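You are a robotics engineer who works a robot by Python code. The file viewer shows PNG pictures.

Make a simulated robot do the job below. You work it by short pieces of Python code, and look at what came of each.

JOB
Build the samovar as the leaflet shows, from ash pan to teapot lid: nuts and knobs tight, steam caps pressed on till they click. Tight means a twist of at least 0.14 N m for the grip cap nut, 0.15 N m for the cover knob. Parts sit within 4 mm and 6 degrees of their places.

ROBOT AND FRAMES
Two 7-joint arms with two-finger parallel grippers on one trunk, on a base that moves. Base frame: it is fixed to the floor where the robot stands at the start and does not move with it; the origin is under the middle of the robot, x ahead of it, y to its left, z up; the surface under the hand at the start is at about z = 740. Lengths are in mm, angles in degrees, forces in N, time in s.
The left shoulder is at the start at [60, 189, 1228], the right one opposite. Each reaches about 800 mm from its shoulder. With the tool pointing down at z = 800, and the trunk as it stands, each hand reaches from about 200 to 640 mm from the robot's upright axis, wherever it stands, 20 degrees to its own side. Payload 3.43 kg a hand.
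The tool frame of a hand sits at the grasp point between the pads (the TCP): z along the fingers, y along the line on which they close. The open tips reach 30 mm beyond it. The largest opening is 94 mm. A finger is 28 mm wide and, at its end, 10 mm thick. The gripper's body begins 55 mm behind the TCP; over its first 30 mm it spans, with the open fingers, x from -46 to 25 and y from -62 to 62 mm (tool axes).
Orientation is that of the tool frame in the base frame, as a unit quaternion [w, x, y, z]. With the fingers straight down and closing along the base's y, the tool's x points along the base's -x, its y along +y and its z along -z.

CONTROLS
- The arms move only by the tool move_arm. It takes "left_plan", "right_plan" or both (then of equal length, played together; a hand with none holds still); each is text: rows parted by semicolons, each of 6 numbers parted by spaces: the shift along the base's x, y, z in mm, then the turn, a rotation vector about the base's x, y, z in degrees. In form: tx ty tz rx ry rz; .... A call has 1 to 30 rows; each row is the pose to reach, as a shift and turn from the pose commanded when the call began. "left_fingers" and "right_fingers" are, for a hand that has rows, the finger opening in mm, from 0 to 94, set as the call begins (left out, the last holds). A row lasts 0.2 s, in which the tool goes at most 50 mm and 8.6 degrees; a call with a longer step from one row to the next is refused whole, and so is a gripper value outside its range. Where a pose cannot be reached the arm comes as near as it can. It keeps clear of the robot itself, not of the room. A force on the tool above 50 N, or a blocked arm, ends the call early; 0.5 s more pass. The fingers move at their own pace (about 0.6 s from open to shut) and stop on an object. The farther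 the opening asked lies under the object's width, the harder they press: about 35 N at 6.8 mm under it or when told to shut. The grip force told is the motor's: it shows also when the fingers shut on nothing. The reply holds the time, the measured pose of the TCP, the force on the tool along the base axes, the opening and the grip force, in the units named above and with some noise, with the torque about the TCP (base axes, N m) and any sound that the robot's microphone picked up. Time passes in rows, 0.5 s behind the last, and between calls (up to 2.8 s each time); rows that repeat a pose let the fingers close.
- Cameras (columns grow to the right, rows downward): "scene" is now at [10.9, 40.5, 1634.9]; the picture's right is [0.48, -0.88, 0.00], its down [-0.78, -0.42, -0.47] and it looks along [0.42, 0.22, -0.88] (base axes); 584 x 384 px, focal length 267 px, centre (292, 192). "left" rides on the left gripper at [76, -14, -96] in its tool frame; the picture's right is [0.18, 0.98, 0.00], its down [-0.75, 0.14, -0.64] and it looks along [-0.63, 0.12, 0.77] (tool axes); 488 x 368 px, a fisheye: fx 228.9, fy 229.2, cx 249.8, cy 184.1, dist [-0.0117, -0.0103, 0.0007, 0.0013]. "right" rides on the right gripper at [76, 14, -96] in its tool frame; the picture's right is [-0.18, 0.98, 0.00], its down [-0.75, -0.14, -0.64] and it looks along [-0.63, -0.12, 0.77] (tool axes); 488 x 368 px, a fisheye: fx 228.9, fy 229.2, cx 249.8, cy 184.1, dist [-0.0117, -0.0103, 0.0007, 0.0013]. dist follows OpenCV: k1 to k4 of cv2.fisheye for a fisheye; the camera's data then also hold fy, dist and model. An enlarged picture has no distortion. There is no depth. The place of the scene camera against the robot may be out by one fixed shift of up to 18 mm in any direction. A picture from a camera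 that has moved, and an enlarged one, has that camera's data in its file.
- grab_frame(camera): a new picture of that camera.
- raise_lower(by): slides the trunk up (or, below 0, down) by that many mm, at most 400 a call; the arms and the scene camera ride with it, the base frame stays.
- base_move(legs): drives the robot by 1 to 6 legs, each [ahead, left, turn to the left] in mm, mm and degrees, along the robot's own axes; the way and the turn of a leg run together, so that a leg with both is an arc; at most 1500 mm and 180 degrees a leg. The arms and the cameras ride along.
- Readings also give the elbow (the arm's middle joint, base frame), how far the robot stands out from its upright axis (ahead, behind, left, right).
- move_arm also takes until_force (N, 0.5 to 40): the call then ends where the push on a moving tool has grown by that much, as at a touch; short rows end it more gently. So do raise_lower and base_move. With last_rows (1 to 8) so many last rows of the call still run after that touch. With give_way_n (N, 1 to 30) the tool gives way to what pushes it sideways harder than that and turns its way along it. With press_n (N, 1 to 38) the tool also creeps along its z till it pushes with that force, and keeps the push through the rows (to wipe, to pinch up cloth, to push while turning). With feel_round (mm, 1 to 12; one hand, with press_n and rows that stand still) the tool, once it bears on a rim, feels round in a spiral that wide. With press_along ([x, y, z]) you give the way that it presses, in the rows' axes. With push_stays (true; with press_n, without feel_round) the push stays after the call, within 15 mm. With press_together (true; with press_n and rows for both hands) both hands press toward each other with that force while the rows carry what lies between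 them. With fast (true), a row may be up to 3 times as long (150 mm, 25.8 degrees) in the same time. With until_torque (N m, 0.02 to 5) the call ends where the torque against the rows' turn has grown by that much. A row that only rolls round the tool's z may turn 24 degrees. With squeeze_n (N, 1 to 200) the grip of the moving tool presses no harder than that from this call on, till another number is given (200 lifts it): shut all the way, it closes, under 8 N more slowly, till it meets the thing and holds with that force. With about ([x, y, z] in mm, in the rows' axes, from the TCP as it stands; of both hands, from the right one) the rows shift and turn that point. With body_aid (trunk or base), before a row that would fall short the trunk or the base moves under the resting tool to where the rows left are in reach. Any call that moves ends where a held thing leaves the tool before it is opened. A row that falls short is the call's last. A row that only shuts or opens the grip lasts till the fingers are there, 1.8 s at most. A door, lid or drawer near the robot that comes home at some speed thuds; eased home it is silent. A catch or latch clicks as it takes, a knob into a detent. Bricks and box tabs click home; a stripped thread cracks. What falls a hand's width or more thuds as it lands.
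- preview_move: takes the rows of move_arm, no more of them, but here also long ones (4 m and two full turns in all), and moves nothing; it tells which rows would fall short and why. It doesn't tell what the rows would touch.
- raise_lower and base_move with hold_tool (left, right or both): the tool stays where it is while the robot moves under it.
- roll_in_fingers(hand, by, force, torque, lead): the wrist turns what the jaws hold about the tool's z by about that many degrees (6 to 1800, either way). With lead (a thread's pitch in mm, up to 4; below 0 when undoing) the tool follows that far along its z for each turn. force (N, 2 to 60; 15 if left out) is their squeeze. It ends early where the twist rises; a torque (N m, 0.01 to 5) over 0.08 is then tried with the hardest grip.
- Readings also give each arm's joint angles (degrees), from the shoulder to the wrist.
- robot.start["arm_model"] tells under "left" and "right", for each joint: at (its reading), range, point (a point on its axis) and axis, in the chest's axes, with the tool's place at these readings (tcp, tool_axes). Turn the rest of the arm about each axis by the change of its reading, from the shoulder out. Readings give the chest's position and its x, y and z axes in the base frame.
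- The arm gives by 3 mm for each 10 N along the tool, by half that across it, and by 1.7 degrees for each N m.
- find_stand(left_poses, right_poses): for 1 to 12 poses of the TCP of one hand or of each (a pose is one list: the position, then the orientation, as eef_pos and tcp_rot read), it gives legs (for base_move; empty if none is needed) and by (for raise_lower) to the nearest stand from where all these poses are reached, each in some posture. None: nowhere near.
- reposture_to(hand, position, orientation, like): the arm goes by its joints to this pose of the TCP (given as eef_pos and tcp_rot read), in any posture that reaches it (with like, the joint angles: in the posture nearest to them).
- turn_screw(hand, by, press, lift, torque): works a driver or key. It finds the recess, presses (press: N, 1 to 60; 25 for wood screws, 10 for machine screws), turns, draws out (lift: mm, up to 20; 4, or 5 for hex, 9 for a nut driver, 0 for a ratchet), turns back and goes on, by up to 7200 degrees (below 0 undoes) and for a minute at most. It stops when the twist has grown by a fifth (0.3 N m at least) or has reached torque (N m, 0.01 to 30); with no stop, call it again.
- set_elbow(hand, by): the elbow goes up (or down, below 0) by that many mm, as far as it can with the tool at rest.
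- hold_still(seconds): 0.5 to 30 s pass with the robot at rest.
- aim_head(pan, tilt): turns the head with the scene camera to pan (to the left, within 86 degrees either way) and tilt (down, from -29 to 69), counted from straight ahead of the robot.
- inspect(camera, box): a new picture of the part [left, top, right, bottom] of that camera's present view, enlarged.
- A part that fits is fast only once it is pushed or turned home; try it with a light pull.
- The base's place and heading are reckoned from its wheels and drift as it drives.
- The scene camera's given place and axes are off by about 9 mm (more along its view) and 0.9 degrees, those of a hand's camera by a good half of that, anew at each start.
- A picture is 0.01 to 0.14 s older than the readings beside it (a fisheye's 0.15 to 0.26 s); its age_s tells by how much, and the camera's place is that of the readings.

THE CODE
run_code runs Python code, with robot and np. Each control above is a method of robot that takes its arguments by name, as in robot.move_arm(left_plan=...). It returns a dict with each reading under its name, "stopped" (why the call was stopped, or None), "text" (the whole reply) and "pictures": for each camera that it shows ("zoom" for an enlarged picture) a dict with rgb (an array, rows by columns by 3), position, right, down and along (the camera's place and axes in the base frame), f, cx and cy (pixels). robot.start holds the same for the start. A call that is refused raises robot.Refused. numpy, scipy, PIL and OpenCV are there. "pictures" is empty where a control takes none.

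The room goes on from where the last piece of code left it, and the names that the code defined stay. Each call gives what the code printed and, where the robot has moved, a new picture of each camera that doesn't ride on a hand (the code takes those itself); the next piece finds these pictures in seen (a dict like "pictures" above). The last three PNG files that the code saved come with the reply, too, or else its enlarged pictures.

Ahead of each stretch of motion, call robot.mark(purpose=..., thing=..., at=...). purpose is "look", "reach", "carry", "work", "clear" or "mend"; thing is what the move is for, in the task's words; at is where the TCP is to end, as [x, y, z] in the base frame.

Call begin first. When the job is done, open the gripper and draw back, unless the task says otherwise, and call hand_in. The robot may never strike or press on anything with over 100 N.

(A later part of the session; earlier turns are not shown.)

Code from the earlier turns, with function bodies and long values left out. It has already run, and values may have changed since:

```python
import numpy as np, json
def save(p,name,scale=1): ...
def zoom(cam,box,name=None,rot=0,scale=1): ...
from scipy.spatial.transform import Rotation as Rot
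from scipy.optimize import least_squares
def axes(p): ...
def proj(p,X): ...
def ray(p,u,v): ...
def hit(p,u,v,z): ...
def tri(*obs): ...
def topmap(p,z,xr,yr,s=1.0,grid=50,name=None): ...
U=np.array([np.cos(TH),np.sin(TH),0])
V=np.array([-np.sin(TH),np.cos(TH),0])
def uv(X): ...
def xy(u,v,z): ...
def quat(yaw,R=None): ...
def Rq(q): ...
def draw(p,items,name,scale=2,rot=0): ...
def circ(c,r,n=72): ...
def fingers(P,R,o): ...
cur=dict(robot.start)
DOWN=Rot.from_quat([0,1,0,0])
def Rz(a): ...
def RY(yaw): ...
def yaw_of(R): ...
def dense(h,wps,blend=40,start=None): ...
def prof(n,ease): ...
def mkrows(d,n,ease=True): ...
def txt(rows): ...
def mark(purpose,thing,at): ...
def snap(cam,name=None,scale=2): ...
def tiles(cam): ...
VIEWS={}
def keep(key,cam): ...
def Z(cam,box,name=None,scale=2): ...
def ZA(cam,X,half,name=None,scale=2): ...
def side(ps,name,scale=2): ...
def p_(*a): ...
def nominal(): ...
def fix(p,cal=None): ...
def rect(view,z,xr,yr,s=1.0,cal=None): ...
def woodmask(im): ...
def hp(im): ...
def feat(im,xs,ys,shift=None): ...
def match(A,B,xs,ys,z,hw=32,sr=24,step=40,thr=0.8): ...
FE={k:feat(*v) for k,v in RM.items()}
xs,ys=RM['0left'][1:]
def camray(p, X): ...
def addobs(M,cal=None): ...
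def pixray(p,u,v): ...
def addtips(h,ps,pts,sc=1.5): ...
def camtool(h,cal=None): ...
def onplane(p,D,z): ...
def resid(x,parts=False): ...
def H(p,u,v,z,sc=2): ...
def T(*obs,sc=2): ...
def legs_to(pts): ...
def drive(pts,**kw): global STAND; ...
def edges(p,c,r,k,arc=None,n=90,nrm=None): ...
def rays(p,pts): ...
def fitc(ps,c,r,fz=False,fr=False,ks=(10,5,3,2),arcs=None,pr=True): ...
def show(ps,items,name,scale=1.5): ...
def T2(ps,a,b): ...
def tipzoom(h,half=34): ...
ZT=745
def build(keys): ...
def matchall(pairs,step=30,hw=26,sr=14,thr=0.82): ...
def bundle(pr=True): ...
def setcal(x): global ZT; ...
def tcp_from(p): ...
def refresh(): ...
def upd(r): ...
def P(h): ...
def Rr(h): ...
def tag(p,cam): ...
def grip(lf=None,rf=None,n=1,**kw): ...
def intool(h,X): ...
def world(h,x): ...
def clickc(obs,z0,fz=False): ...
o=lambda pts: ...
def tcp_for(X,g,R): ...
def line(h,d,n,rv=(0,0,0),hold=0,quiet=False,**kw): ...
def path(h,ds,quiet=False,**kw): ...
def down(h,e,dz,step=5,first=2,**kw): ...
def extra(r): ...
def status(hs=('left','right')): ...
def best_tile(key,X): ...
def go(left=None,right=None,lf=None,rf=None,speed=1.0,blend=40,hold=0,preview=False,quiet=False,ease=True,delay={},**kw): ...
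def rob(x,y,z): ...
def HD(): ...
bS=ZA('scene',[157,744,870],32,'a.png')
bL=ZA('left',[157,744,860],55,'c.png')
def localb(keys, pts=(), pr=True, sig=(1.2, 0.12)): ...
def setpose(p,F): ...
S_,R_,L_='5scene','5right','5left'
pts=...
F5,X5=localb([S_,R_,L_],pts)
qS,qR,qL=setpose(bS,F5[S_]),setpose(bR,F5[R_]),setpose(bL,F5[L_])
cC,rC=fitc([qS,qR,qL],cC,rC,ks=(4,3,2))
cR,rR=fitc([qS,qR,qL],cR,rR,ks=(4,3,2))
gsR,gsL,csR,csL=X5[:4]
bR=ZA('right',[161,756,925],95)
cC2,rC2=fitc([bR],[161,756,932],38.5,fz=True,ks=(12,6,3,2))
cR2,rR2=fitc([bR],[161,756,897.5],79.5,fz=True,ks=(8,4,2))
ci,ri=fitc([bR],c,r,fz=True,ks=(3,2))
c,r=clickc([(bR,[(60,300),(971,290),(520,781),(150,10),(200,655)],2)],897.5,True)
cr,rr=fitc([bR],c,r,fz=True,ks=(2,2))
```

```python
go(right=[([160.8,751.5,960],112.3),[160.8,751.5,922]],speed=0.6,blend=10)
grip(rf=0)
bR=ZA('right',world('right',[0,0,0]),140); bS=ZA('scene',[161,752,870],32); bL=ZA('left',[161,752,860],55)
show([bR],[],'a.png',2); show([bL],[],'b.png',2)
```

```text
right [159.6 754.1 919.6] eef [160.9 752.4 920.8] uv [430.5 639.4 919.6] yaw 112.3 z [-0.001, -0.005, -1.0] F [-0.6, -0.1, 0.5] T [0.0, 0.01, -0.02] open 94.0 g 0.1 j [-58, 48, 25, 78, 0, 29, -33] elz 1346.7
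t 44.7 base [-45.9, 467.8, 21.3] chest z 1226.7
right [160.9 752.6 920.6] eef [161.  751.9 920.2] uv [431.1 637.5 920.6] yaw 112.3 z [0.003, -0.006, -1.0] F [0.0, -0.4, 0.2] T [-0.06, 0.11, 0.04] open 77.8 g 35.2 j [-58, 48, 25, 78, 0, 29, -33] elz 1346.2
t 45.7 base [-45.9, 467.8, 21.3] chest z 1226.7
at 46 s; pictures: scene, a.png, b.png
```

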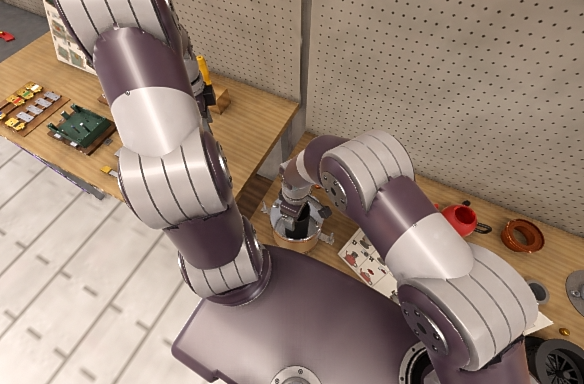

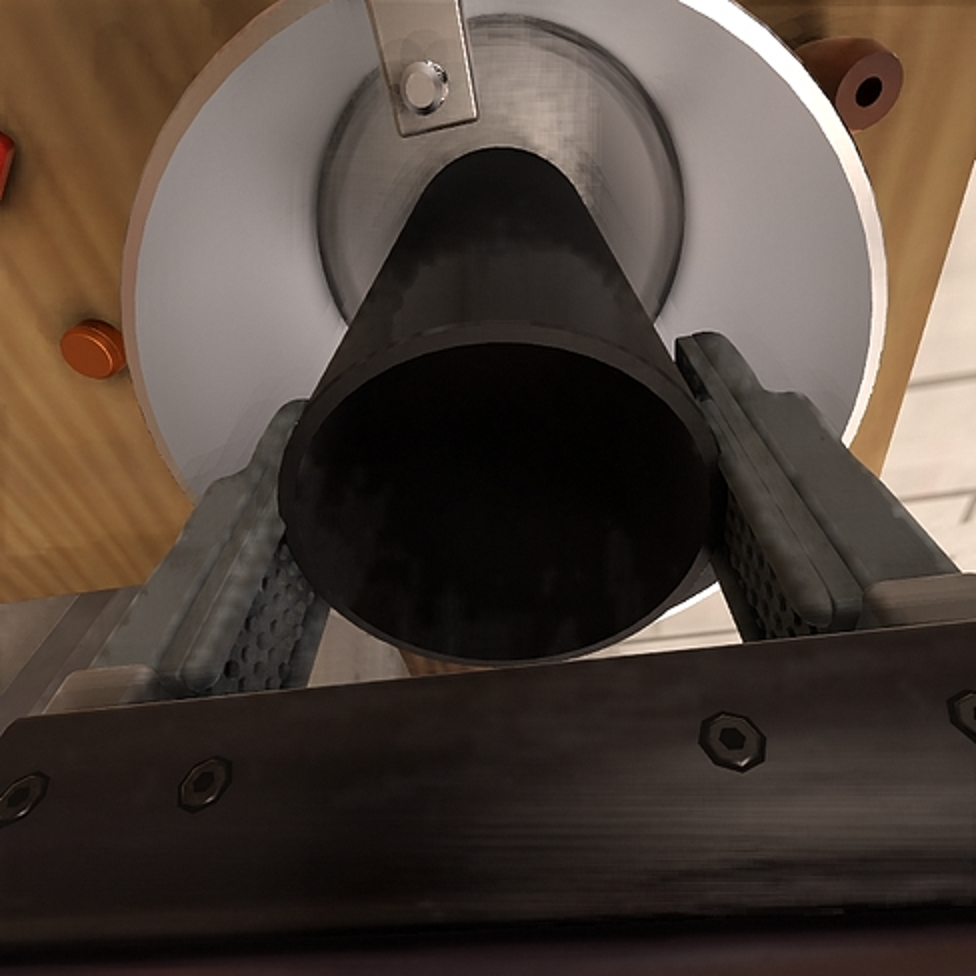

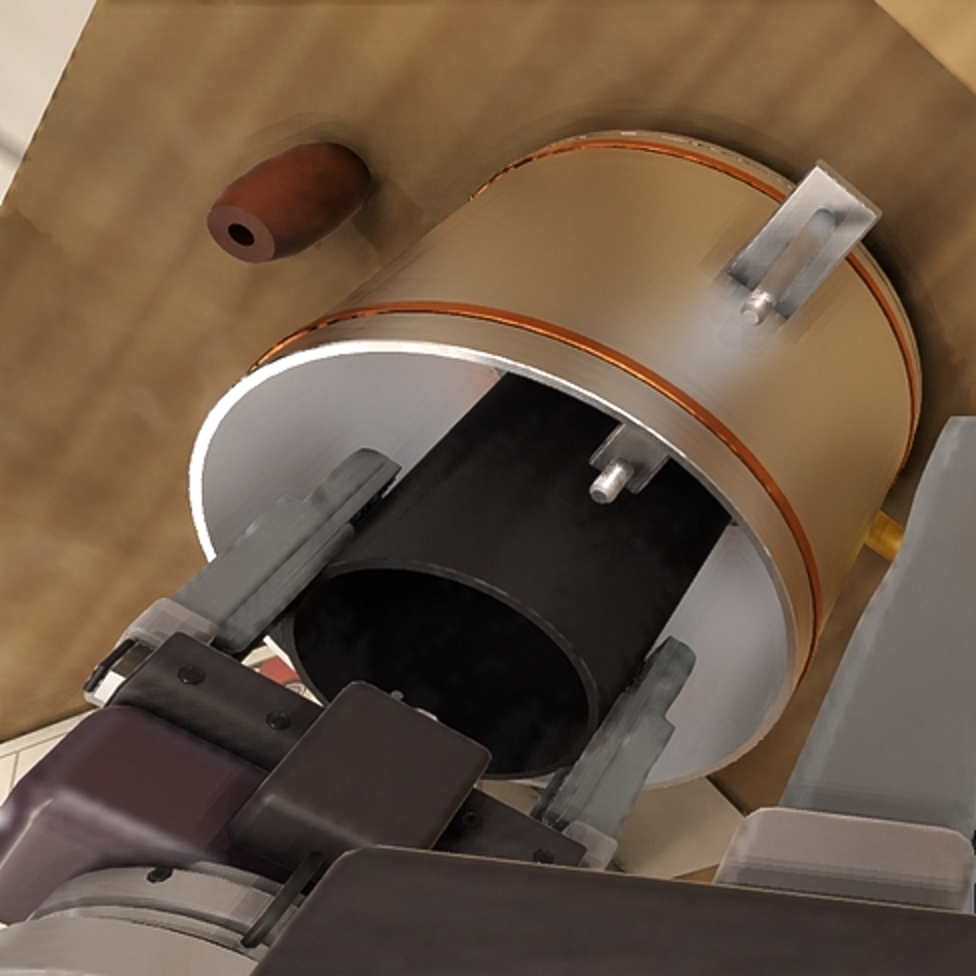

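```python
c,r=clickc([(bR,[(500,342),(708,490),(297,490),(500,657)],2)],932,True); ci,ri=fitc([bR],c,r,fz=True,ks=(3,2))
c,r=clickc([(bR,[(122,270),(888,280),(150,430),(200,70),(830,90)],2)],897.5,True); cr,rr=fitc([bR],c,r,fz=True,ks=(3,2))
print(intool('right',ci),intool('right',cr))
mark('carry','tank body',P('right')+[0,0,120])
r=upd(robot.raise_lower(by=120)); extra(r); status()
bR=ZA('right',world('right',[0,0,0]),140); bL=ZA('left',P('right')-[0,0,80],60)
c,r=clickc([(bR,[(500,342),(708,490),(297,490),(500,657)],2)],world('right',[0,0,-11.4])[2],True); ci,ri=fitc([bR],c,r,fz=True,ks=(3,2)); print(intool('right',ci))
show([bR],[],'a.png',2); show([bL],[],'b.png',2)
```

```text
click [161.31, 751.38, 932.0, 35.57] 0.16
circle [161.16, 752.11, 932.0] r 36.12 n 85 inl 0.98 med 0.06
click [161.46, 750.57, 897.5, 79.31] 0.19
circle [161.43, 751.59, 897.5] r 79.58 n 61 inl 0.74 med 0.10
[  0.6  -0.1 -11.4] [ 1.  -0.1 23.1]
left [  90.  1031.8 1229.4] eef [  91.9 1030.3 1229.4] uv [ 470.   922.9 1229.4] yaw -30.8 z [-0.001, -0.008, -1.0] F [0.1, -0.9, -0.7] T [0.0, -0.02, 0.01] open 40.0 g 0.1 j [46, 16, 24, 94, 0, 46, -98] elz 1600.3
right [ 160.9  752.9 1040.4] eef [ 161.3  751.  1040.4] uv [ 431.3  637.8 1040.4] yaw 112.4 z [-0.003, -0.006, -1.0] F [0.8, -0.9, -11.1] T [0.0, 0.02, 0.0] open 78.0 g 35.2 j [-58, 48, 25, 78, 0, 29, -33] elz 1467.1
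t 47.7 base [-45.9, 467.8, 21.3] chest z 1348.9
click [161.37, 751.7, 1051.78, 35.58] 0.15
circle [161.17, 752.42, 1051.78] r 36.17 n 87 inl 0.98 med 0.08
[  0.6   0.  -11.4]
at 48 s; pictures: scene, a.png, b.png
```

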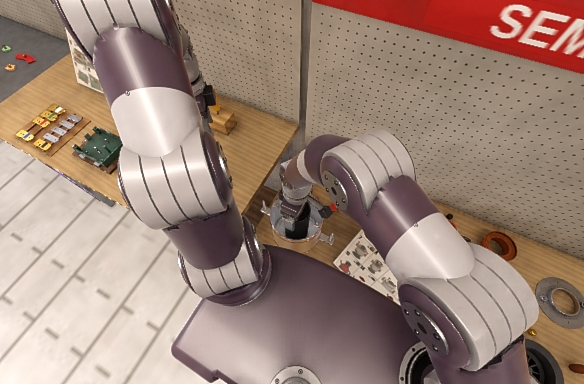

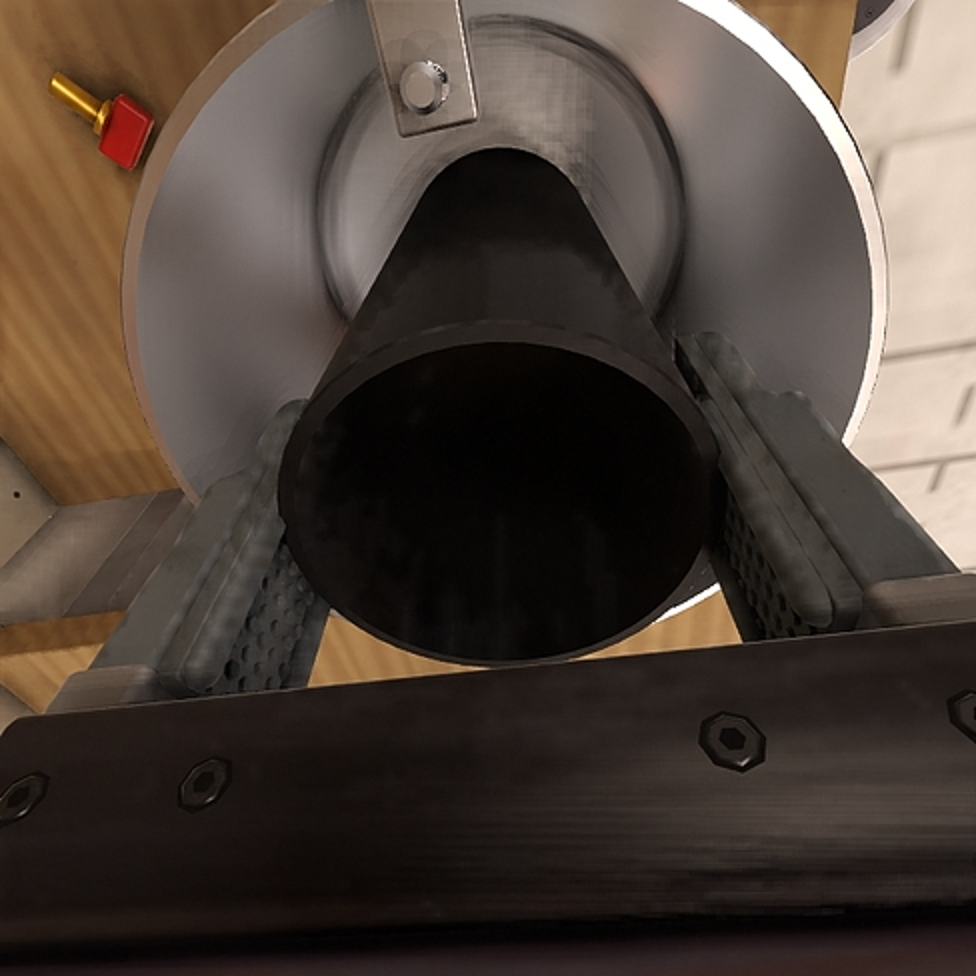

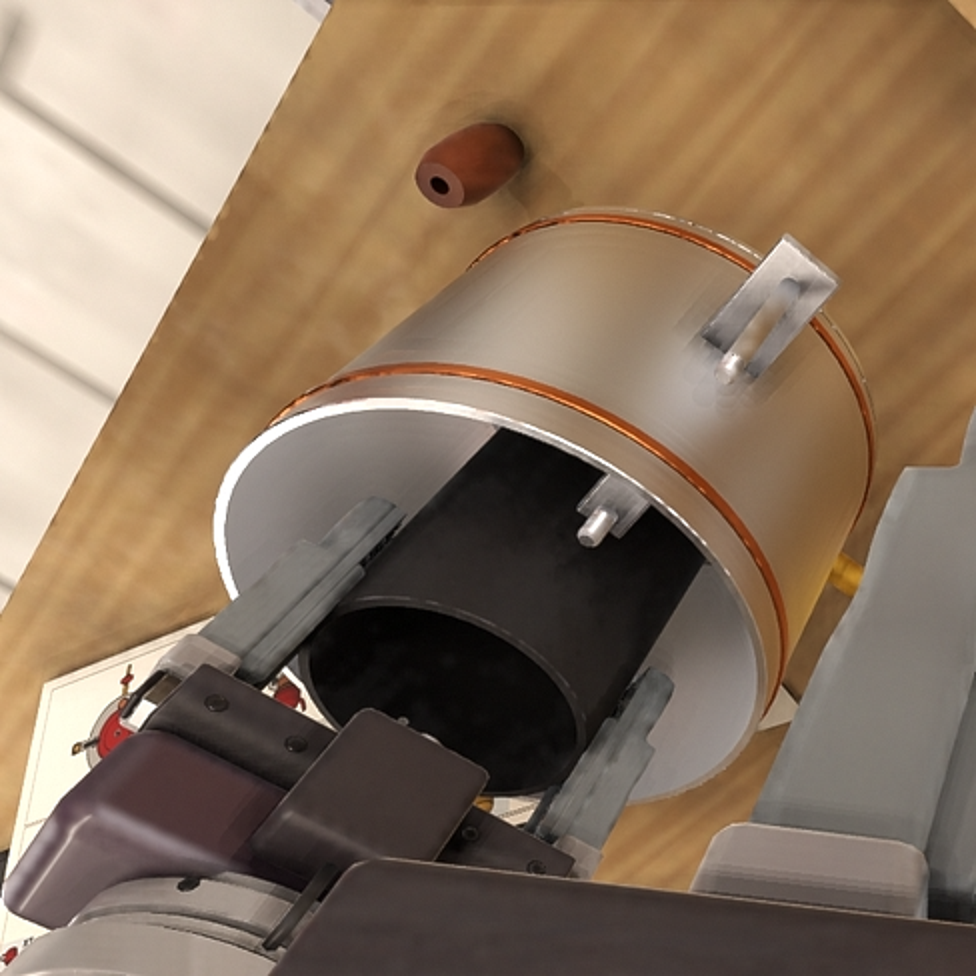

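```python
G_body=np.array([0.6,0,179.6])
kc=H(bR,127,131,752); ke=H(bR,55,80,751); print(kc,ke,np.degrees(np.arctan2(*(ke-kc)[1::-1])))
def RT(yaw,t): return Rz(yaw)*Rot.from_euler('y',-t,degrees=True)*DOWN
Rk=RT(-29,38); zk=Rk.apply([0,0,1])
key_tcp=kc+[0,0,-1]-Rk.apply([0,0,27]); print(key_tcp)
pr=P('right')
Rw_=[(pr+[0,0,150],100),(rob(345,110,1228),55),(rob(400,-30,1228),-10),(rob(410,-150,1228),-68)]
Lw=[(rob(360,330,1120),RT(-29,15)),(key_tcp-zk*70+[0,0,60],Rk),key_tcp-zk*60]
go(left=Lw,right=Rw_,delay={'left':14},preview=True,blend=30)
```

```text
[369.2 762.4 752. ] [402.9 746.7 751. ] -24.995820222206433
[354.7 770.5 772.3]
27 every row is in reach
at 48 s; pictures: scene
```

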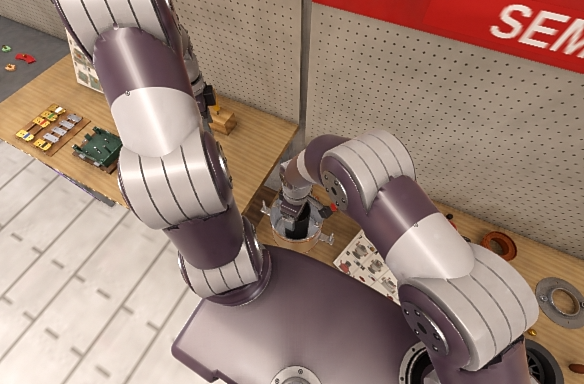

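```python
mark('reach','tap key (while the tank is carried)',key_tcp-zk*60)
go(left=Lw,right=Rw_,delay={'left':14},blend=30,lf=58)
kL=ZA('left',kc+[10,-5,0],45,'a.png'); kS=ZA('scene',kc+[10,-5,0],16,'b.png')
snap('left','c.png');
```

```text
left [320.6 787.9 819.9] eef [321.7 788.6 819.1] uv [592.4 610.5 819.9] yaw -28.9 z [0.539, -0.3, -0.787] F [-0.8, 1.3, 0.6] T [0.0, -0.02, 0.01] open 57.8 g 0.1 j [13, 76, 66, 23, 98, 34, -157] elz 1237.0
right [ 389.4  476.6 1225.7] eef [ 388.1  476.4 1225.3] uv [ 539.6  296.1 1225.7] yaw -68.0 z [-0.005, -0.005, -1.0] F [-0.1, 0.0, -11.2] T [0.0, -0.05, -0.01] open 78.0 g 35.3 j [-6, 12, 20, 108, 0, 40, 95] elz 1620.3
t 54.3 base [-45.9, 467.8, 21.3] chest z 1346.9
at 54 s; pictures: scene, a.png, b.png, c.png
```

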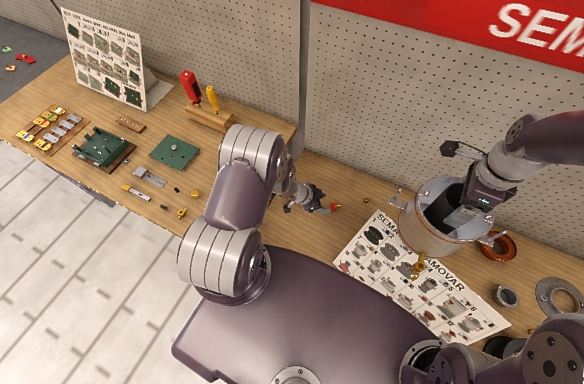

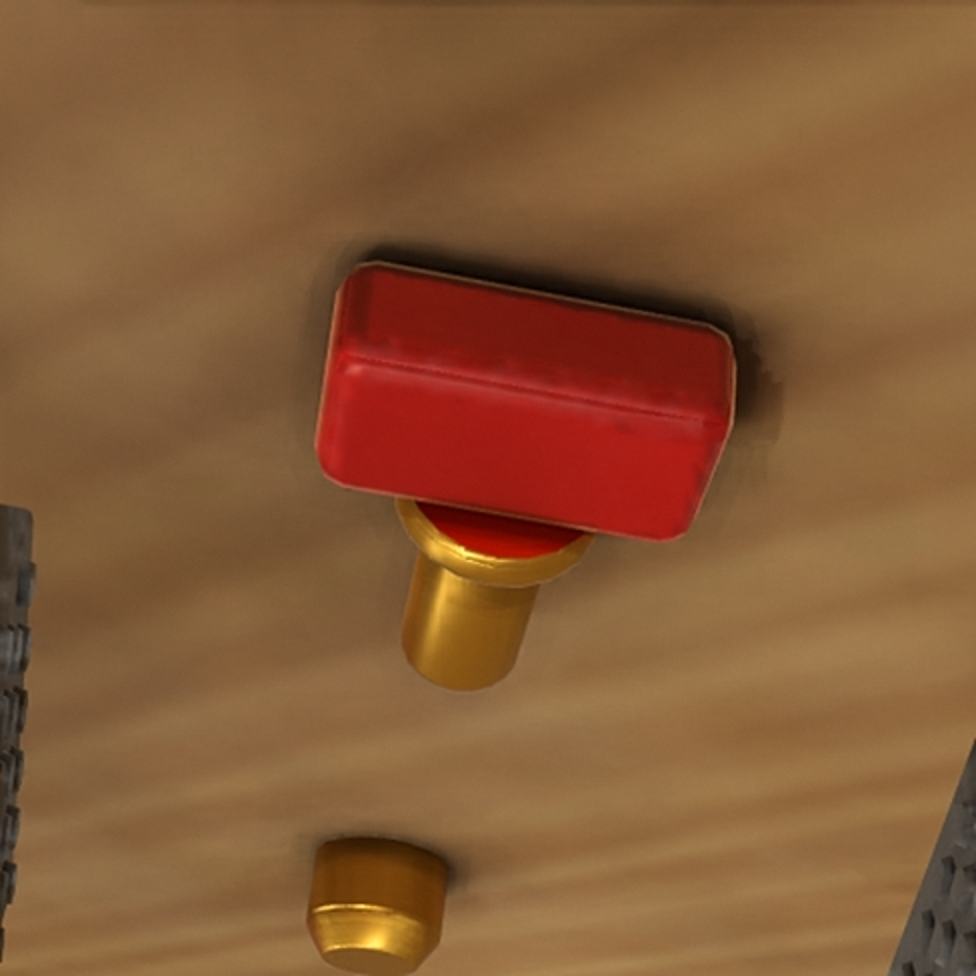

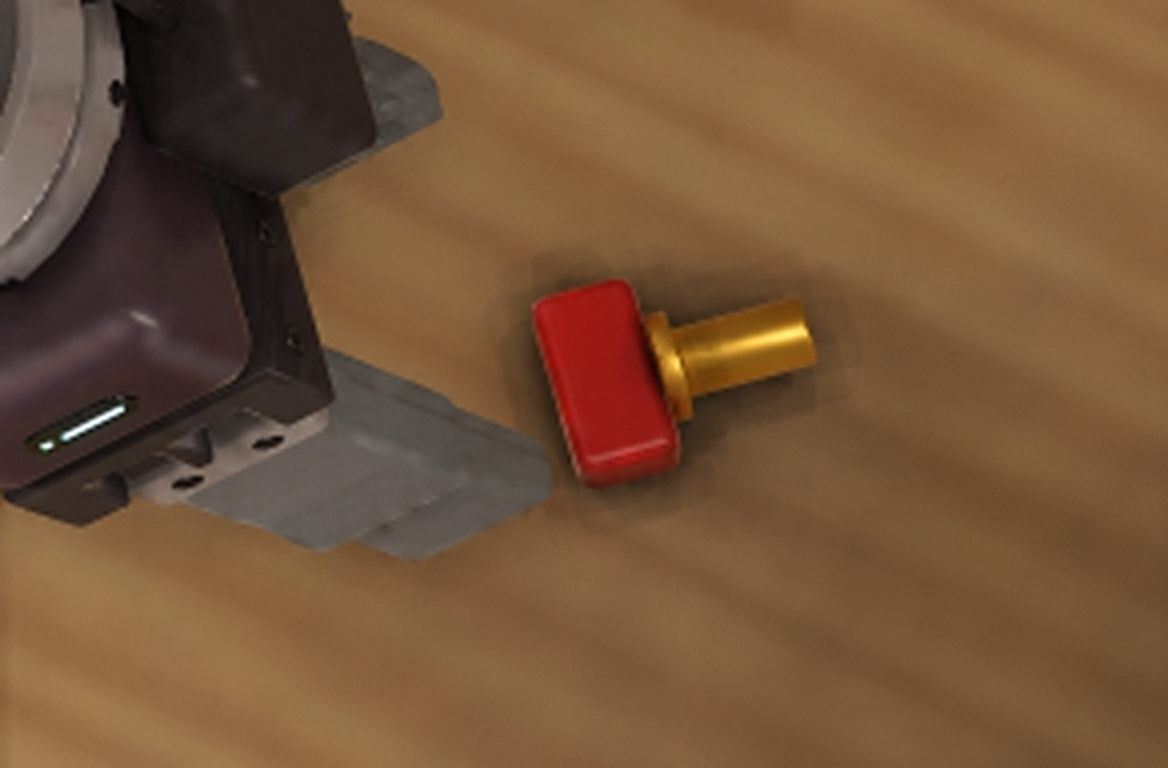

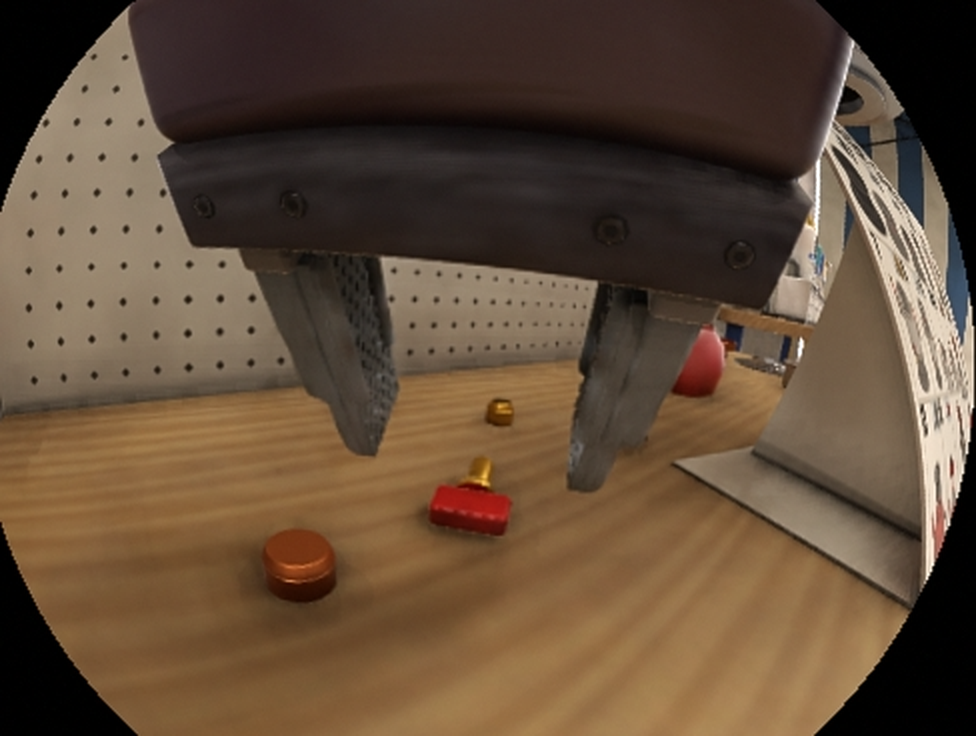

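```python
def keymodel(c,yaw,pitch,dims,R=None):
    ha,hw,hn,tc,rc,Ls,rs=dims
    R=Rz(yaw)*Rot.from_euler('y',-pitch,degrees=True) if R is None else R
    W=lambda p:np.array(c)+R.apply(p); a=np.linspace(0,2*np.pi,31); ring=lambda s,r:W(np.stack([0*a+s,r*np.cos(a),r*np.sin(a)],1))
    it=[W([[-ha,-hw,s*hn],[ha,-hw,s*hn],[ha,hw,s*hn],[-ha,hw,s*hn],[-ha,-hw,s*hn]]) for s in (-1,1)]
    it+=[W([[i*ha,j*hw,-hn],[i*ha,j*hw,hn]]) for i in (-1,1) for j in (-1,1)]
    return it+[ring(ha,rc),ring(ha+tc,rc),ring(ha+tc+Ls,rs)],W
for uvp in [(531,302),(626,277),(681,446),(583,475),(645,317),(668,312),(693,415),(800,298),(818,363)]: print(uvp,H(kS,*uvp,753 if uvp[0]<690 and uvp[1] not in (317,312) else 751))
print('L bottom back',H(kL,352,258,741.3),H(kL,738,329,741.3))
print('L top back',H(kL,335,350,752.5),H(kL,733,423,752.5))
print('L top front',H(kL,314,478,755),H(kL,690,546,755))
```

```text
(531, 302) [368.  781.7 753. ]
(626, 277) [383.5 774.6 753. ]
(681, 446) [368.4 746.1 753. ]
(583, 475) [352.2 753.  753. ]
(645, 317) [381.5 767.6 751. ]
(668, 312) [385.2 765.7 751. ]
(693, 415) [374.8 749.3 751. ]
(800, 298) [404. 753. 751.]
(818, 363) [397.7 742.4 751. ]
L bottom back [355.9 753.3 741.3] [371.1 781.9 741.3]
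L top back [351.8 755.2 752.5] [367.2 783.5 752.5]
L top front [365.9 747.3 755. ] [381.9 776.2 755. ]
at 54 s; pictures: none, as the robot has not moved
```

```python
Rk=RT(-28.3,38); zk=Rk.apply([0,0,1])
apex=np.array([366.6,765.6,743.0]); key_tcp=apex-Rk.apply([14,0,30]); print(key_tcp)
t=go(left=[(key_tcp,Rk)],preview=True)
if 'every row' in t:
    mark('reach','tap key',key_tcp)
    go(left=[(key_tcp-zk*12,Rk)],speed=0.6)
    line('left',zk*12,3,until_force=4)
    kL=ZA('left',[372,763,750],60,'a.png'); kS=ZA('scene',kc+[10,-5,0],16,'b.png')
    print(world('left',[14,0,30]))
```

```text
[360.1 769.1 775.3]
2 every row is in reach
left [353.  774.9 785.2] eef [354.2 774.2 785.9] uv [617.5 586.2 785.2] yaw -28.4 z [0.54, -0.297, -0.787] F [-0.1, 0.0, 0.2] T [0.01, -0.01, 0.0] open 57.8 g 0.0 j [8, 91, 52, 18, 98, 32, -150] elz 1192.9
t 55.2 base [-45.9, 467.8, 21.3] chest z 1346.4
left [363.1 769.6 775.8] eef [362.  770.5 776.5] uv [625.  577.5 775.8] yaw -28.4 z [0.541, -0.295, -0.787] F [0.4, 0.5, -0.4] T [-0.01, -0.02, -0.01] open 57.8 g 0.1 j [6, 96, 47, 17, 97, 31, -147] elz 1184.1
t 56.4 base [-45.9, 467.8, 21.3] chest z 1346.4
[369.7 766.  743.6]
at 56 s; pictures: scene, a.png, b.png
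```

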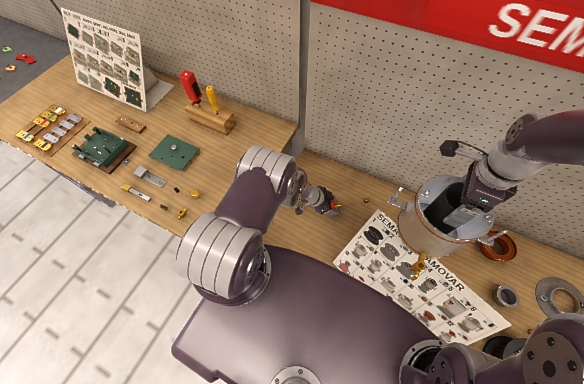

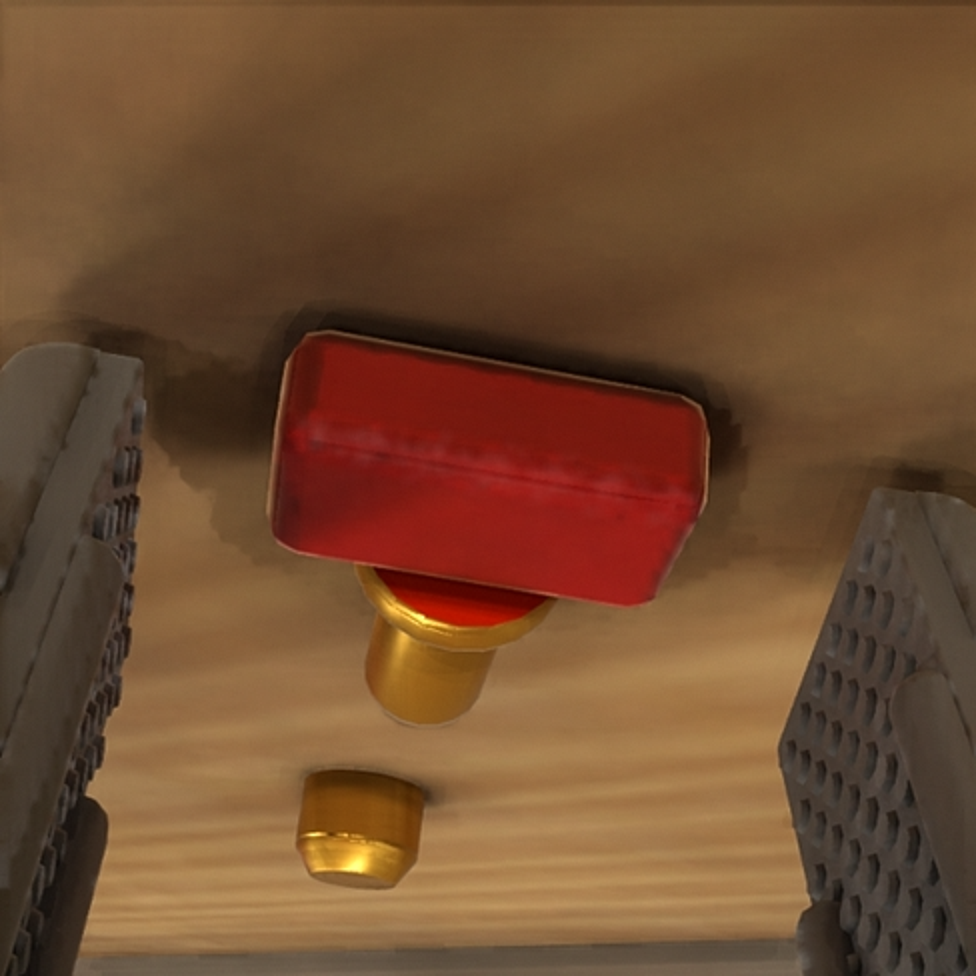

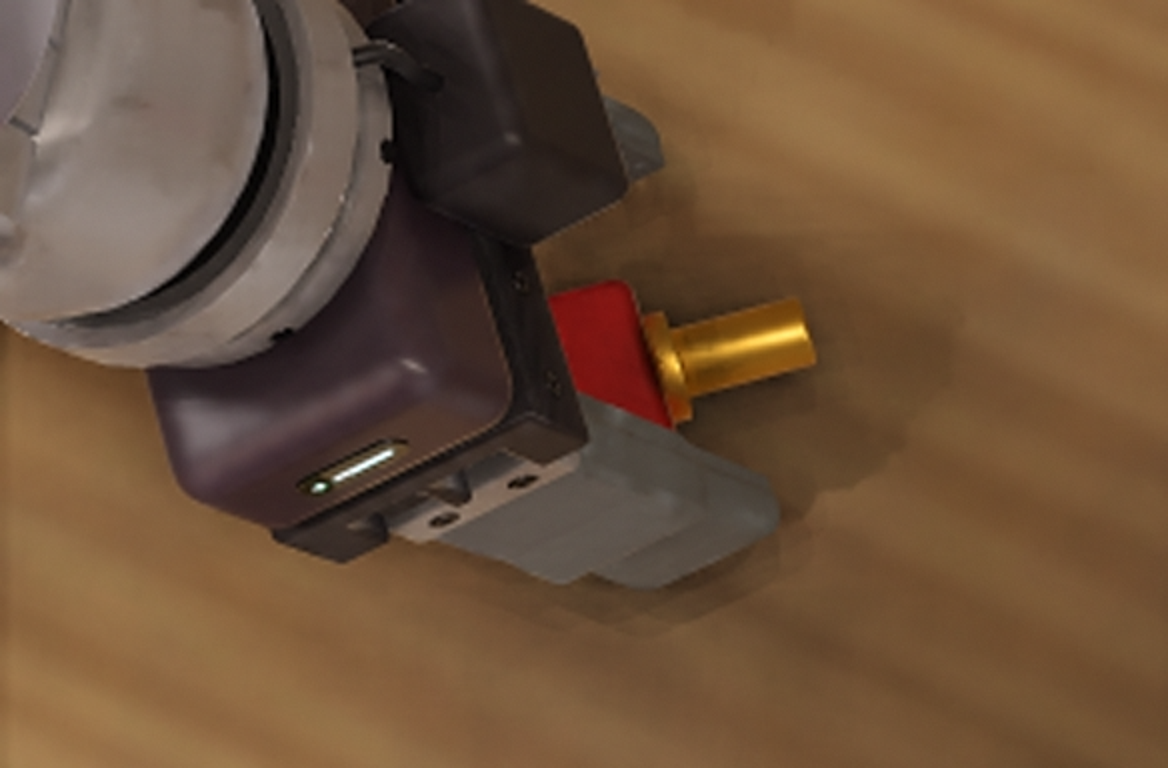

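```python
grip(lf=0)
kL=ZA('left',[372,763,750],60); kS=ZA('scene',kc+[10,-5,0],16)
dims=[8.8,16.1,5.5,4,9.3,23,5.8]
print('bottom back',H(kL,310,325,741.3),H(kL,712,400,741.3))
it,W=keymodel([368.5,765.5,748.3],-28.3,10,dims)
show([kL],it,'a.png',2); show([kS],it,'b.png',2)
```

```text
left [361.6 769.7 775.8] eef [361.9 769.9 777.1] uv [623.6 578.2 775.8] yaw -28.4 z [0.541, -0.293, -0.788] F [-1.0, 0.9, 0.5] T [0.03, 0.03, 0.01] open 32.9 g 34.9 j [6, 96, 48, 17, 97, 31, -147] elz 1179.7
t 57.8 base [-45.9, 467.8, 21.3] chest z 1345.4
bottom back [356.5 753.1 741.3] [372.1 781.  741.3]
at 58 s; pictures: scene, a.png, b.png
```

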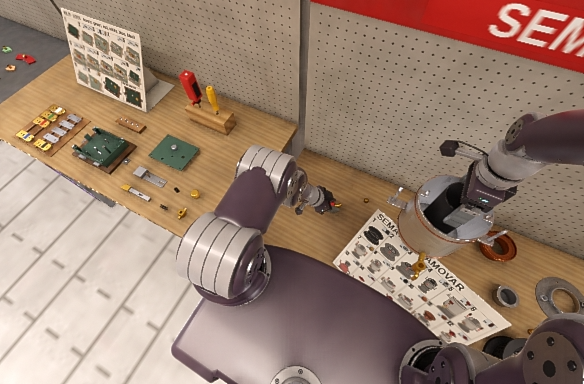

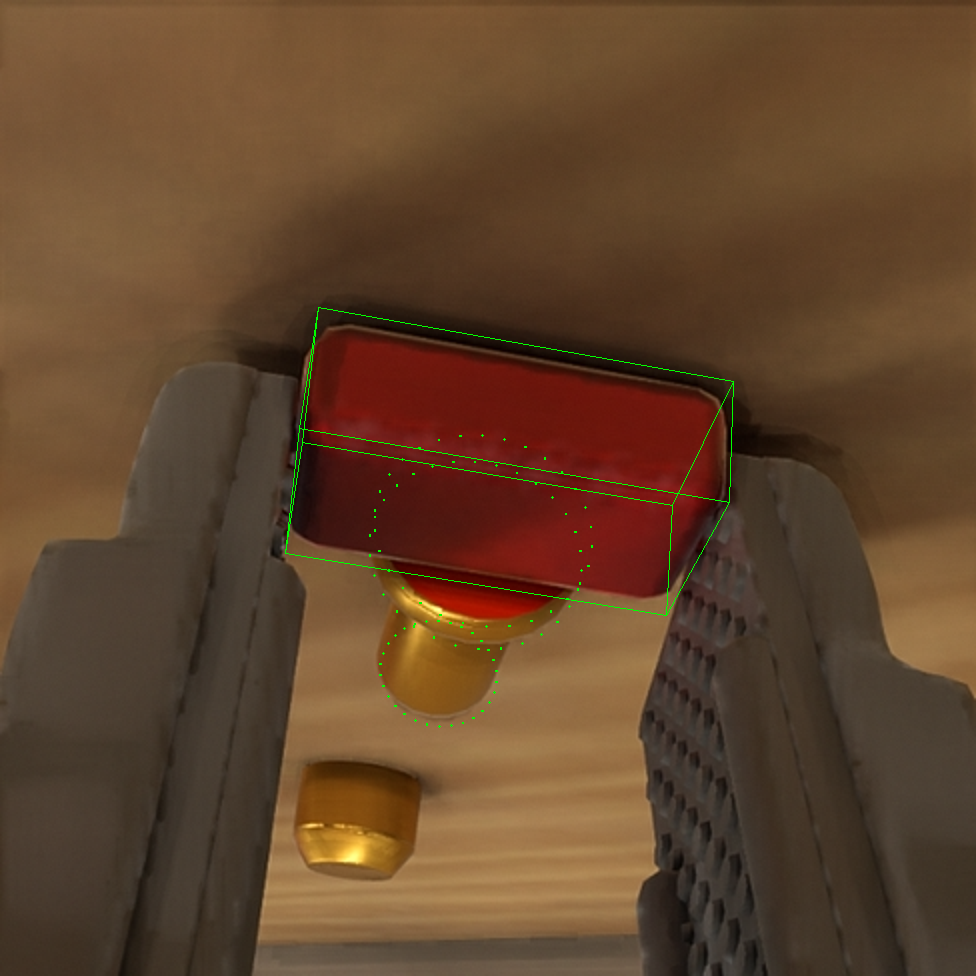

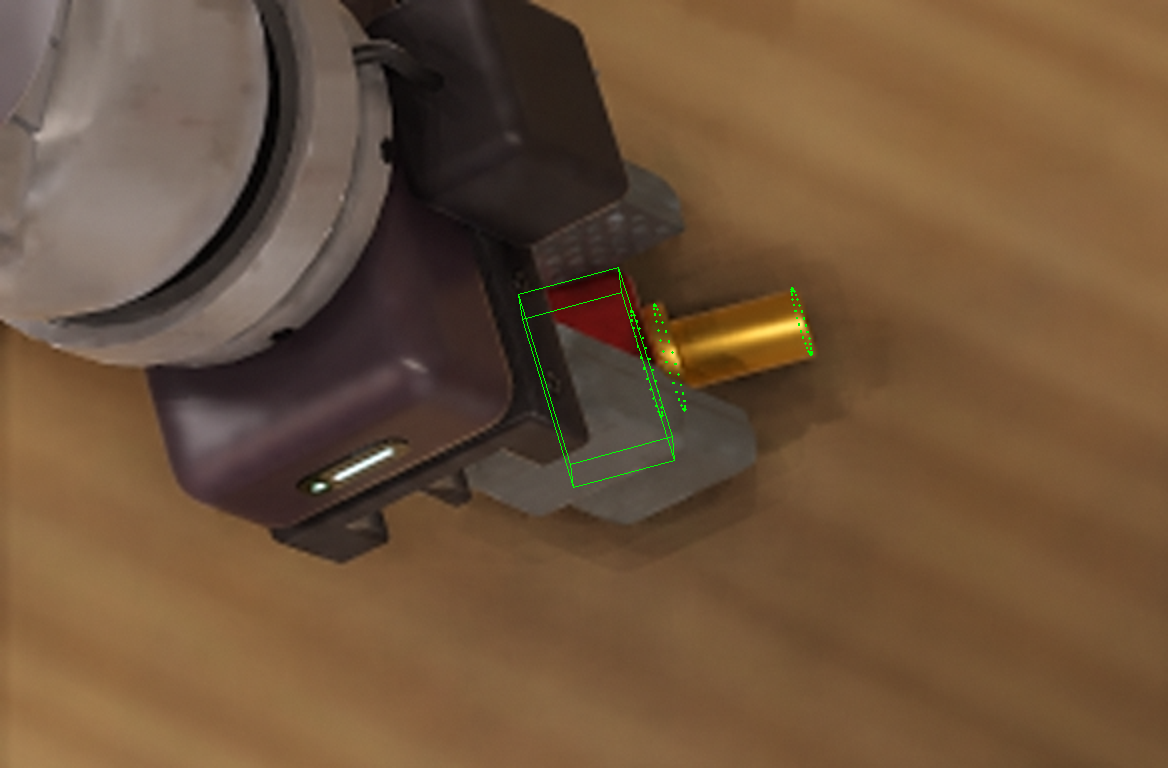

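```python
Rkey_w=Rz(-28.3)*Rot.from_euler('y',-10,degrees=True)
KEY_c=intool('left',[368.5,765.5,748.3]); KEY_R=Rr('left').inv()*Rkey_w; print(KEY_c,KEY_R.apply([1,0,0]).round(3).tolist())
AM=robot.start['arm_model']
def fk(h,q,pts=False):
    m=AM[h]; R=np.eye(3); t=np.zeros(3); Ps=[]
    for i in range(7):
        p=np.array(m['point'][i]); a=np.array(m['axis'][i]); a=a/np.linalg.norm(a); Ps.append(R@p+t)
        Ri=Rot.from_rotvec(a*np.radians(q[i]-m['at'][i])).as_matrix(); t=t+R@(p-Ri@p); R=R@Ri
    X=R@np.array(m['tcp'])+t; Rt=Rot.from_matrix(R@np.array(m['tool_axes']).T)
    return (X,Rt,np.array(Ps)) if pts else (X,Rt)
def ik(h,X,R,q0,base=None,w=0.02):
    bx,by,hd,cz=base if base is not None else (*cur['robot x, y, heading'],cur['chest position'][2])
    Xc=Rz(-hd).apply(np.array(X)-[bx,by,cz]); Rc=Rz(-hd)*R; rg=np.array(AM[h]['range']); q0=np.clip(np.array(q0,float),rg[:,0]+2.1,rg[:,1]-2.1)
    def res(q):
        x,r=fk(h,q); return np.r_[x-Xc,(r*Rc.inv()).as_rotvec(degrees=True)*4,(q-q0)*w]
    s=least_squares(res,q0,bounds=(rg[:,0]+2,rg[:,1]-2)); return s.x,np.linalg.norm(s.fun[:6])
def base_at(u,v,hd,cz): return (*xy(u,v,0)[:2],hd,cz)
print(fk('left',cur['left_joint angles'])[0],Rz(-HD()).apply(P('left')-cur['chest position']))
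Rins=RT(202,-62); print(Rins.apply([0,0,1]),(Rins*KEY_R).apply([1,0,0]))
hole=xy(378-117.5,-142,866); tcp_ins=hole+[0,0,13]-Rins.apply(KEY_c); print(uv(tcp_ins))
for b in [(-130,-100),(-130,-30),(-180,-100),(-180,-200),(-100,-250)]:
  for q0 in ([-40,40,30,100,60,-60,130],[-40,40,30,100,60,-60,-130],[-40,40,30,100,-60,50,130],[-40,40,30,100,-110,50,-60]):
    q,e=ik('left',tcp_ins,Rins,q0,base_at(*b,22,1347))
    if e<2: print(b,np.round(q),round(e,1),'elbow',fk('left',q,True)[2][3],'wrist',fk('left',q,True)[2][5])
```

```text
[10.6 -0.4 26.6] [-0.883, 0.002, 0.469]
[ 487.6  129.8 -567.5] [ 486.3  130.3 -569.6]
[ 0.8  0.3 -0.5] [ 0. -0. -1.]
[ 232.  -142.4  882.2]
(-130, -100) [-62.  71.  86.  13.  67. -58. 170.] 0.1 elbow [ 143.6   27.5 -107.6] wrist [ 181.1  -42.5 -368.5]
(-130, -100) [ -62.   88.   28.   76.   57.  -68. -168.] 0.0 elbow [192.6 -65.  -97. ] wrist [ 181.1  -42.4 -368.5]
(-130, -100) [-62.  71.  86.  13.  67. -58. 170.] 0.0 elbow [ 143.7   27.5 -107.6] wrist [ 181.1  -42.5 -368.5]
(-130, -30) [-68.  80.  55.  36.  73. -59. 170.] 0.0 elbow [ 151.5  -40.6 -107.1] wrist [ 181.1 -112.5 -368.5]
(-130, -30) [-68.  80.  55.  36.  73. -59. 170.] 0.0 elbow [ 151.6  -40.6 -107.1] wrist [ 181.1 -112.4 -368.5]
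(-180, -100) [-53.  74.  76.  20.  58. -56. 170.] 0.0 elbow [ 181.1   23.8 -108.8] wrist [ 231.1  -42.5 -368.5]
(-180, -100) [ -53.  105.   -8.   94.   49.  -69. -170.] 0.5 elbow [242.4 -58.2 -96.5] wrist [ 230.9  -42.  -368.4]
(-180, -100) [-53.  74.  76.  20.  58. -56. 170.] 0.0 elbow [ 181.1   23.8 -108.8] wrist [ 231.1  -42.4 -368.5]
(-180, -100) [ -53.   75.   84.    4. -118.   53.  -16.] 0.1 elbow [ 164.9   45.6 -119.1] wrist [ 231.1  -42.4 -368.5]
(-180, -200) [ -37.   87.   35.   78.   33.  -78. -168.] 0.0 elbow [ 278.8   20.8 -102.6] wrist [ 231.1   57.5 -368.5]
(-100, -250) [ -41.   89.   44.   83.   35.  -90. -157.] 0.0 elbow [ 248.8   21.8 -128.8] wrist [ 151.   107.5 -368.5]
at 58 s; pictures: none, as the robot has not moved
```

```python
for b in [(-60,-150),(-60,-220),(-100,-150),(-100,-200),(-100,-250),(-130,-150),(-130,-200),(-130,-250),(-160,-200)]:
  out=[]
  for q0 in ([-50,70,50,70,50,-80,-160],[-50,95,20,90,50,-80,-160]):
    q,e=ik('left',tcp_ins,Rins,q0,base_at(*b,22,1347)); Pp=fk('left',q,True)[2]
    out.append('%s e%.0f el%s wr%s'%(np.round(q).astype(int).tolist(),e,np.round(Pp[3]).astype(int).tolist(),np.round(Pp[5]).astype(int).tolist()))
  print(b,'dR %.0f'%np.hypot(378-b[0]-60,-142-b[1]+189),*out)
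```

```text
(-60, -150) dR 426 [-74, 80, 52, 69, 65, -69, -158] e0 el[129, -55, -104] wr[111, 8, -369] [-74, 95, 22, 92, 63, -73, -151] e0 el[138, -87, -114] wr[111, 8, -369]
(-60, -220) dR 463 [-65, 81, 59, 71, 55, -78, -151] e0 el[158, -23, -120] wr[111, 78, -369] [-65, 97, 28, 95, 54, -83, -144] e0 el[173, -56, -139] wr[111, 78, -369]
(-100, -150) dR 462 [-63, 80, 50, 68, 56, -71, -163] e0 el[175, -40, -101] wr[151, 8, -369] [-63, 94, 20, 91, 54, -76, -156] e0 el[190, -70, -110] wr[151, 8, -369]
(-100, -200) dR 486 [-55, 80, 55, 70, 47, -78, -159] e0 el[200, -12, -109] wr[151, 58, -369] [-55, 96, 24, 94, 46, -84, -153] e0 el[220, -41, -124] wr[151, 58, -369]
(-100, -250) dR 513 [-41, 81, 59, 71, 35, -87, -160] e0 el[234, 34, -119] wr[151, 108, -369] [-41, 97, 27, 95, 35, -94, -155] e0 el[261, 11, -139] wr[151, 108, -369]
(-130, -150) dR 489 [-56, 80, 49, 67, 50, -72, -166] e0 el[204, -27, -99] wr[181, 8, -369] [-56, 94, 19, 90, 49, -76, -161] e0 el[222, -54, -106] wr[181, 8, -369]
(-130, -200) dR 512 [-47, 80, 53, 69, 41, -78, -163] e0 el[229, 6, -105] wr[181, 58, -369] [-47, 95, 23, 93, 40, -84, -158] e0 el[253, -20, -117] wr[181, 58, -369]
(-130, -250) dR 538 [-33, 80, 57, 71, 29, -86, -165] e0 el[259, 56, -113] wr[181, 108, -369] [-33, 96, 25, 94, 29, -93, -161] e0 el[289, 36, -129] wr[181, 108, -369]
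(-160, -200) dR 538 [-41, 80, 51, 68, 36, -77, -168] e0 el[252, 22, -101] wr[211, 58, -369] [-41, 94, 21, 91, 35, -83, -163] e0 el[277, 0, -110] wr[211, 58, -369]
at 58 s; pictures: none, as the robot has not moved
```

```python
pl=P('left')
Lw=[pl+[-8,4,45],(xy(590,660,920),RT(-40,22)),(rob(385,300,1130),RT(-98,0))]
t=go(left=Lw,preview=True,blend=25)
if 'every row' in t:
    mark('carry','tap key and tank body',xy(270,100,1130))
    go(left=Lw,blend=25)
    kL=ZA('left',world('left',KEY_c),60)
    it,W=keymodel(world('left',KEY_c),0,0,dims,Rr('left')*KEY_R); show([kL],it,'a.png',2)
```

```text
13 every row is in reach
left [ 205.8  886.1 1129.8] eef [ 207.   886.4 1128.7] uv [ 522.7  744.5 1129.8] yaw -98.0 z [0.002, -0.0, -1.0] F [-0.7, 0.0, -0.1] T [0.0, -0.01, -0.01] open 32.6 g 34.9 j [18, 12, 45, 96, 0, 27, -138] elz 1560.2
t 60.9 base [-45.9, 467.8, 21.3] chest z 1347.1
at 61 s; pictures: scene, a.png
```

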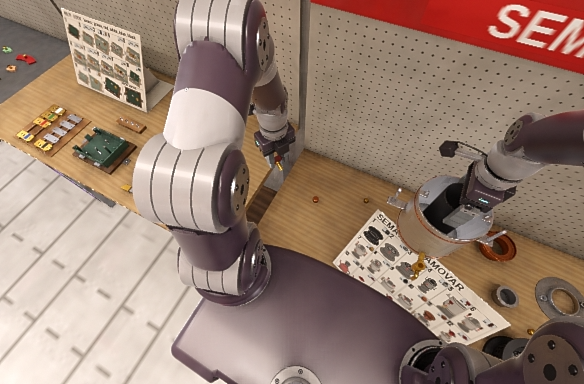

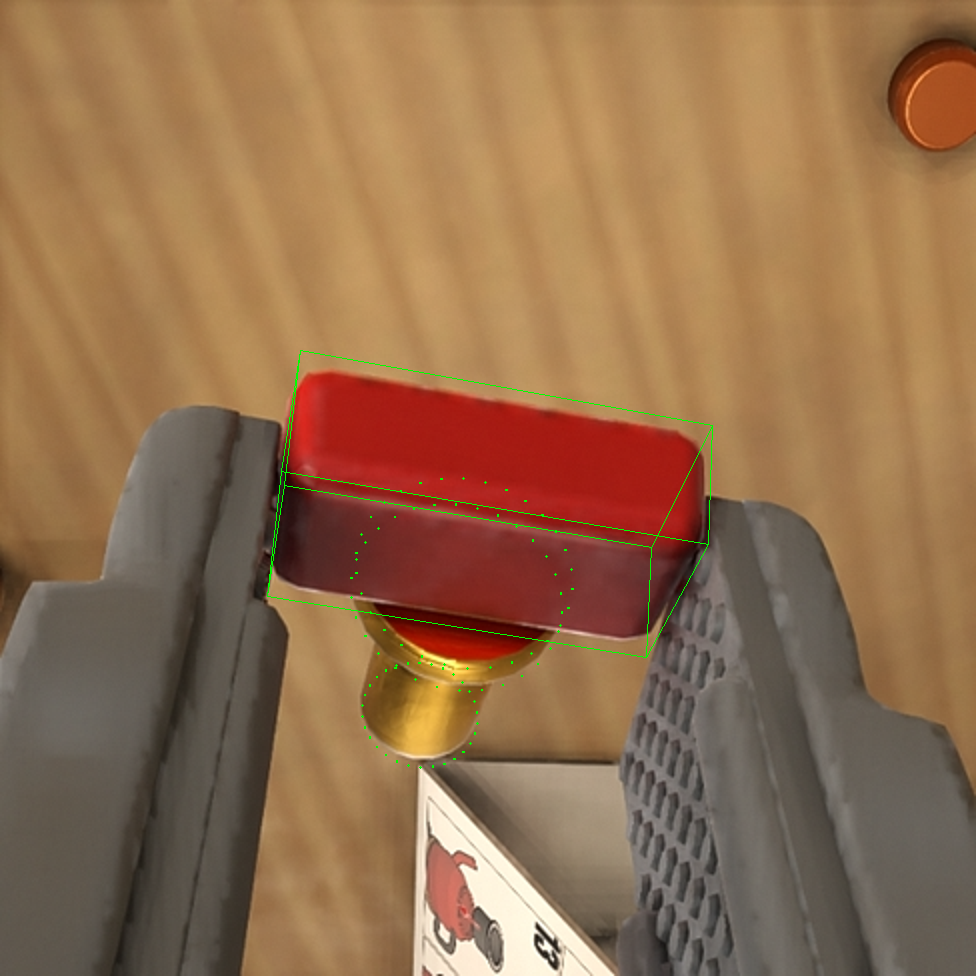

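```python
mark('carry','tank body',xy(300,-350,1226))
drive([(-110,-200,22)])
for c in ('left','scene'): keep('6'+c,c)
pS=ZA('scene',[405,10,800],36,'a.png'); pL=ZA('left',[405,10,800],50,'b.png'); kS=ZA('scene',world('left',KEY_c),14,'c.png')
```

```text
[[-238.7, -652.4, 0.7]]
left [ 207.7  185.5 1128.1] eef [ 210.4  184.7 1128.2] uv [ 262.1   94.2 1128.1] yaw -97.1 z [0.002, -0.003, -1.0] F [0.0, 0.7, -0.2] T [-0.03, -0.01, 0.03] open 32.6 g 35.1 j [18, 12, 45, 96, 0, 27, -138] elz 1559.5
right [ 401.2 -220.5 1225.6] eef [ 401.1 -219.5 1226.1] uv [ 289.4 -354.8 1225.6] yaw -67.0 z [-0.005, -0.006, -1.0] F [0.5, 0.2, -10.6] T [0.06, -0.05, 0.01] open 78.0 g 35.0 j [-6, 11, 22, 106, 0, 40, 96] elz 1620.2
t 64.9 base [-37.2, -236.4, 22.3] chest z 1347.6
base uv [-123.  -205.3   22.3]
at 65 s; pictures: scene, a.png, b.png, c.png
```

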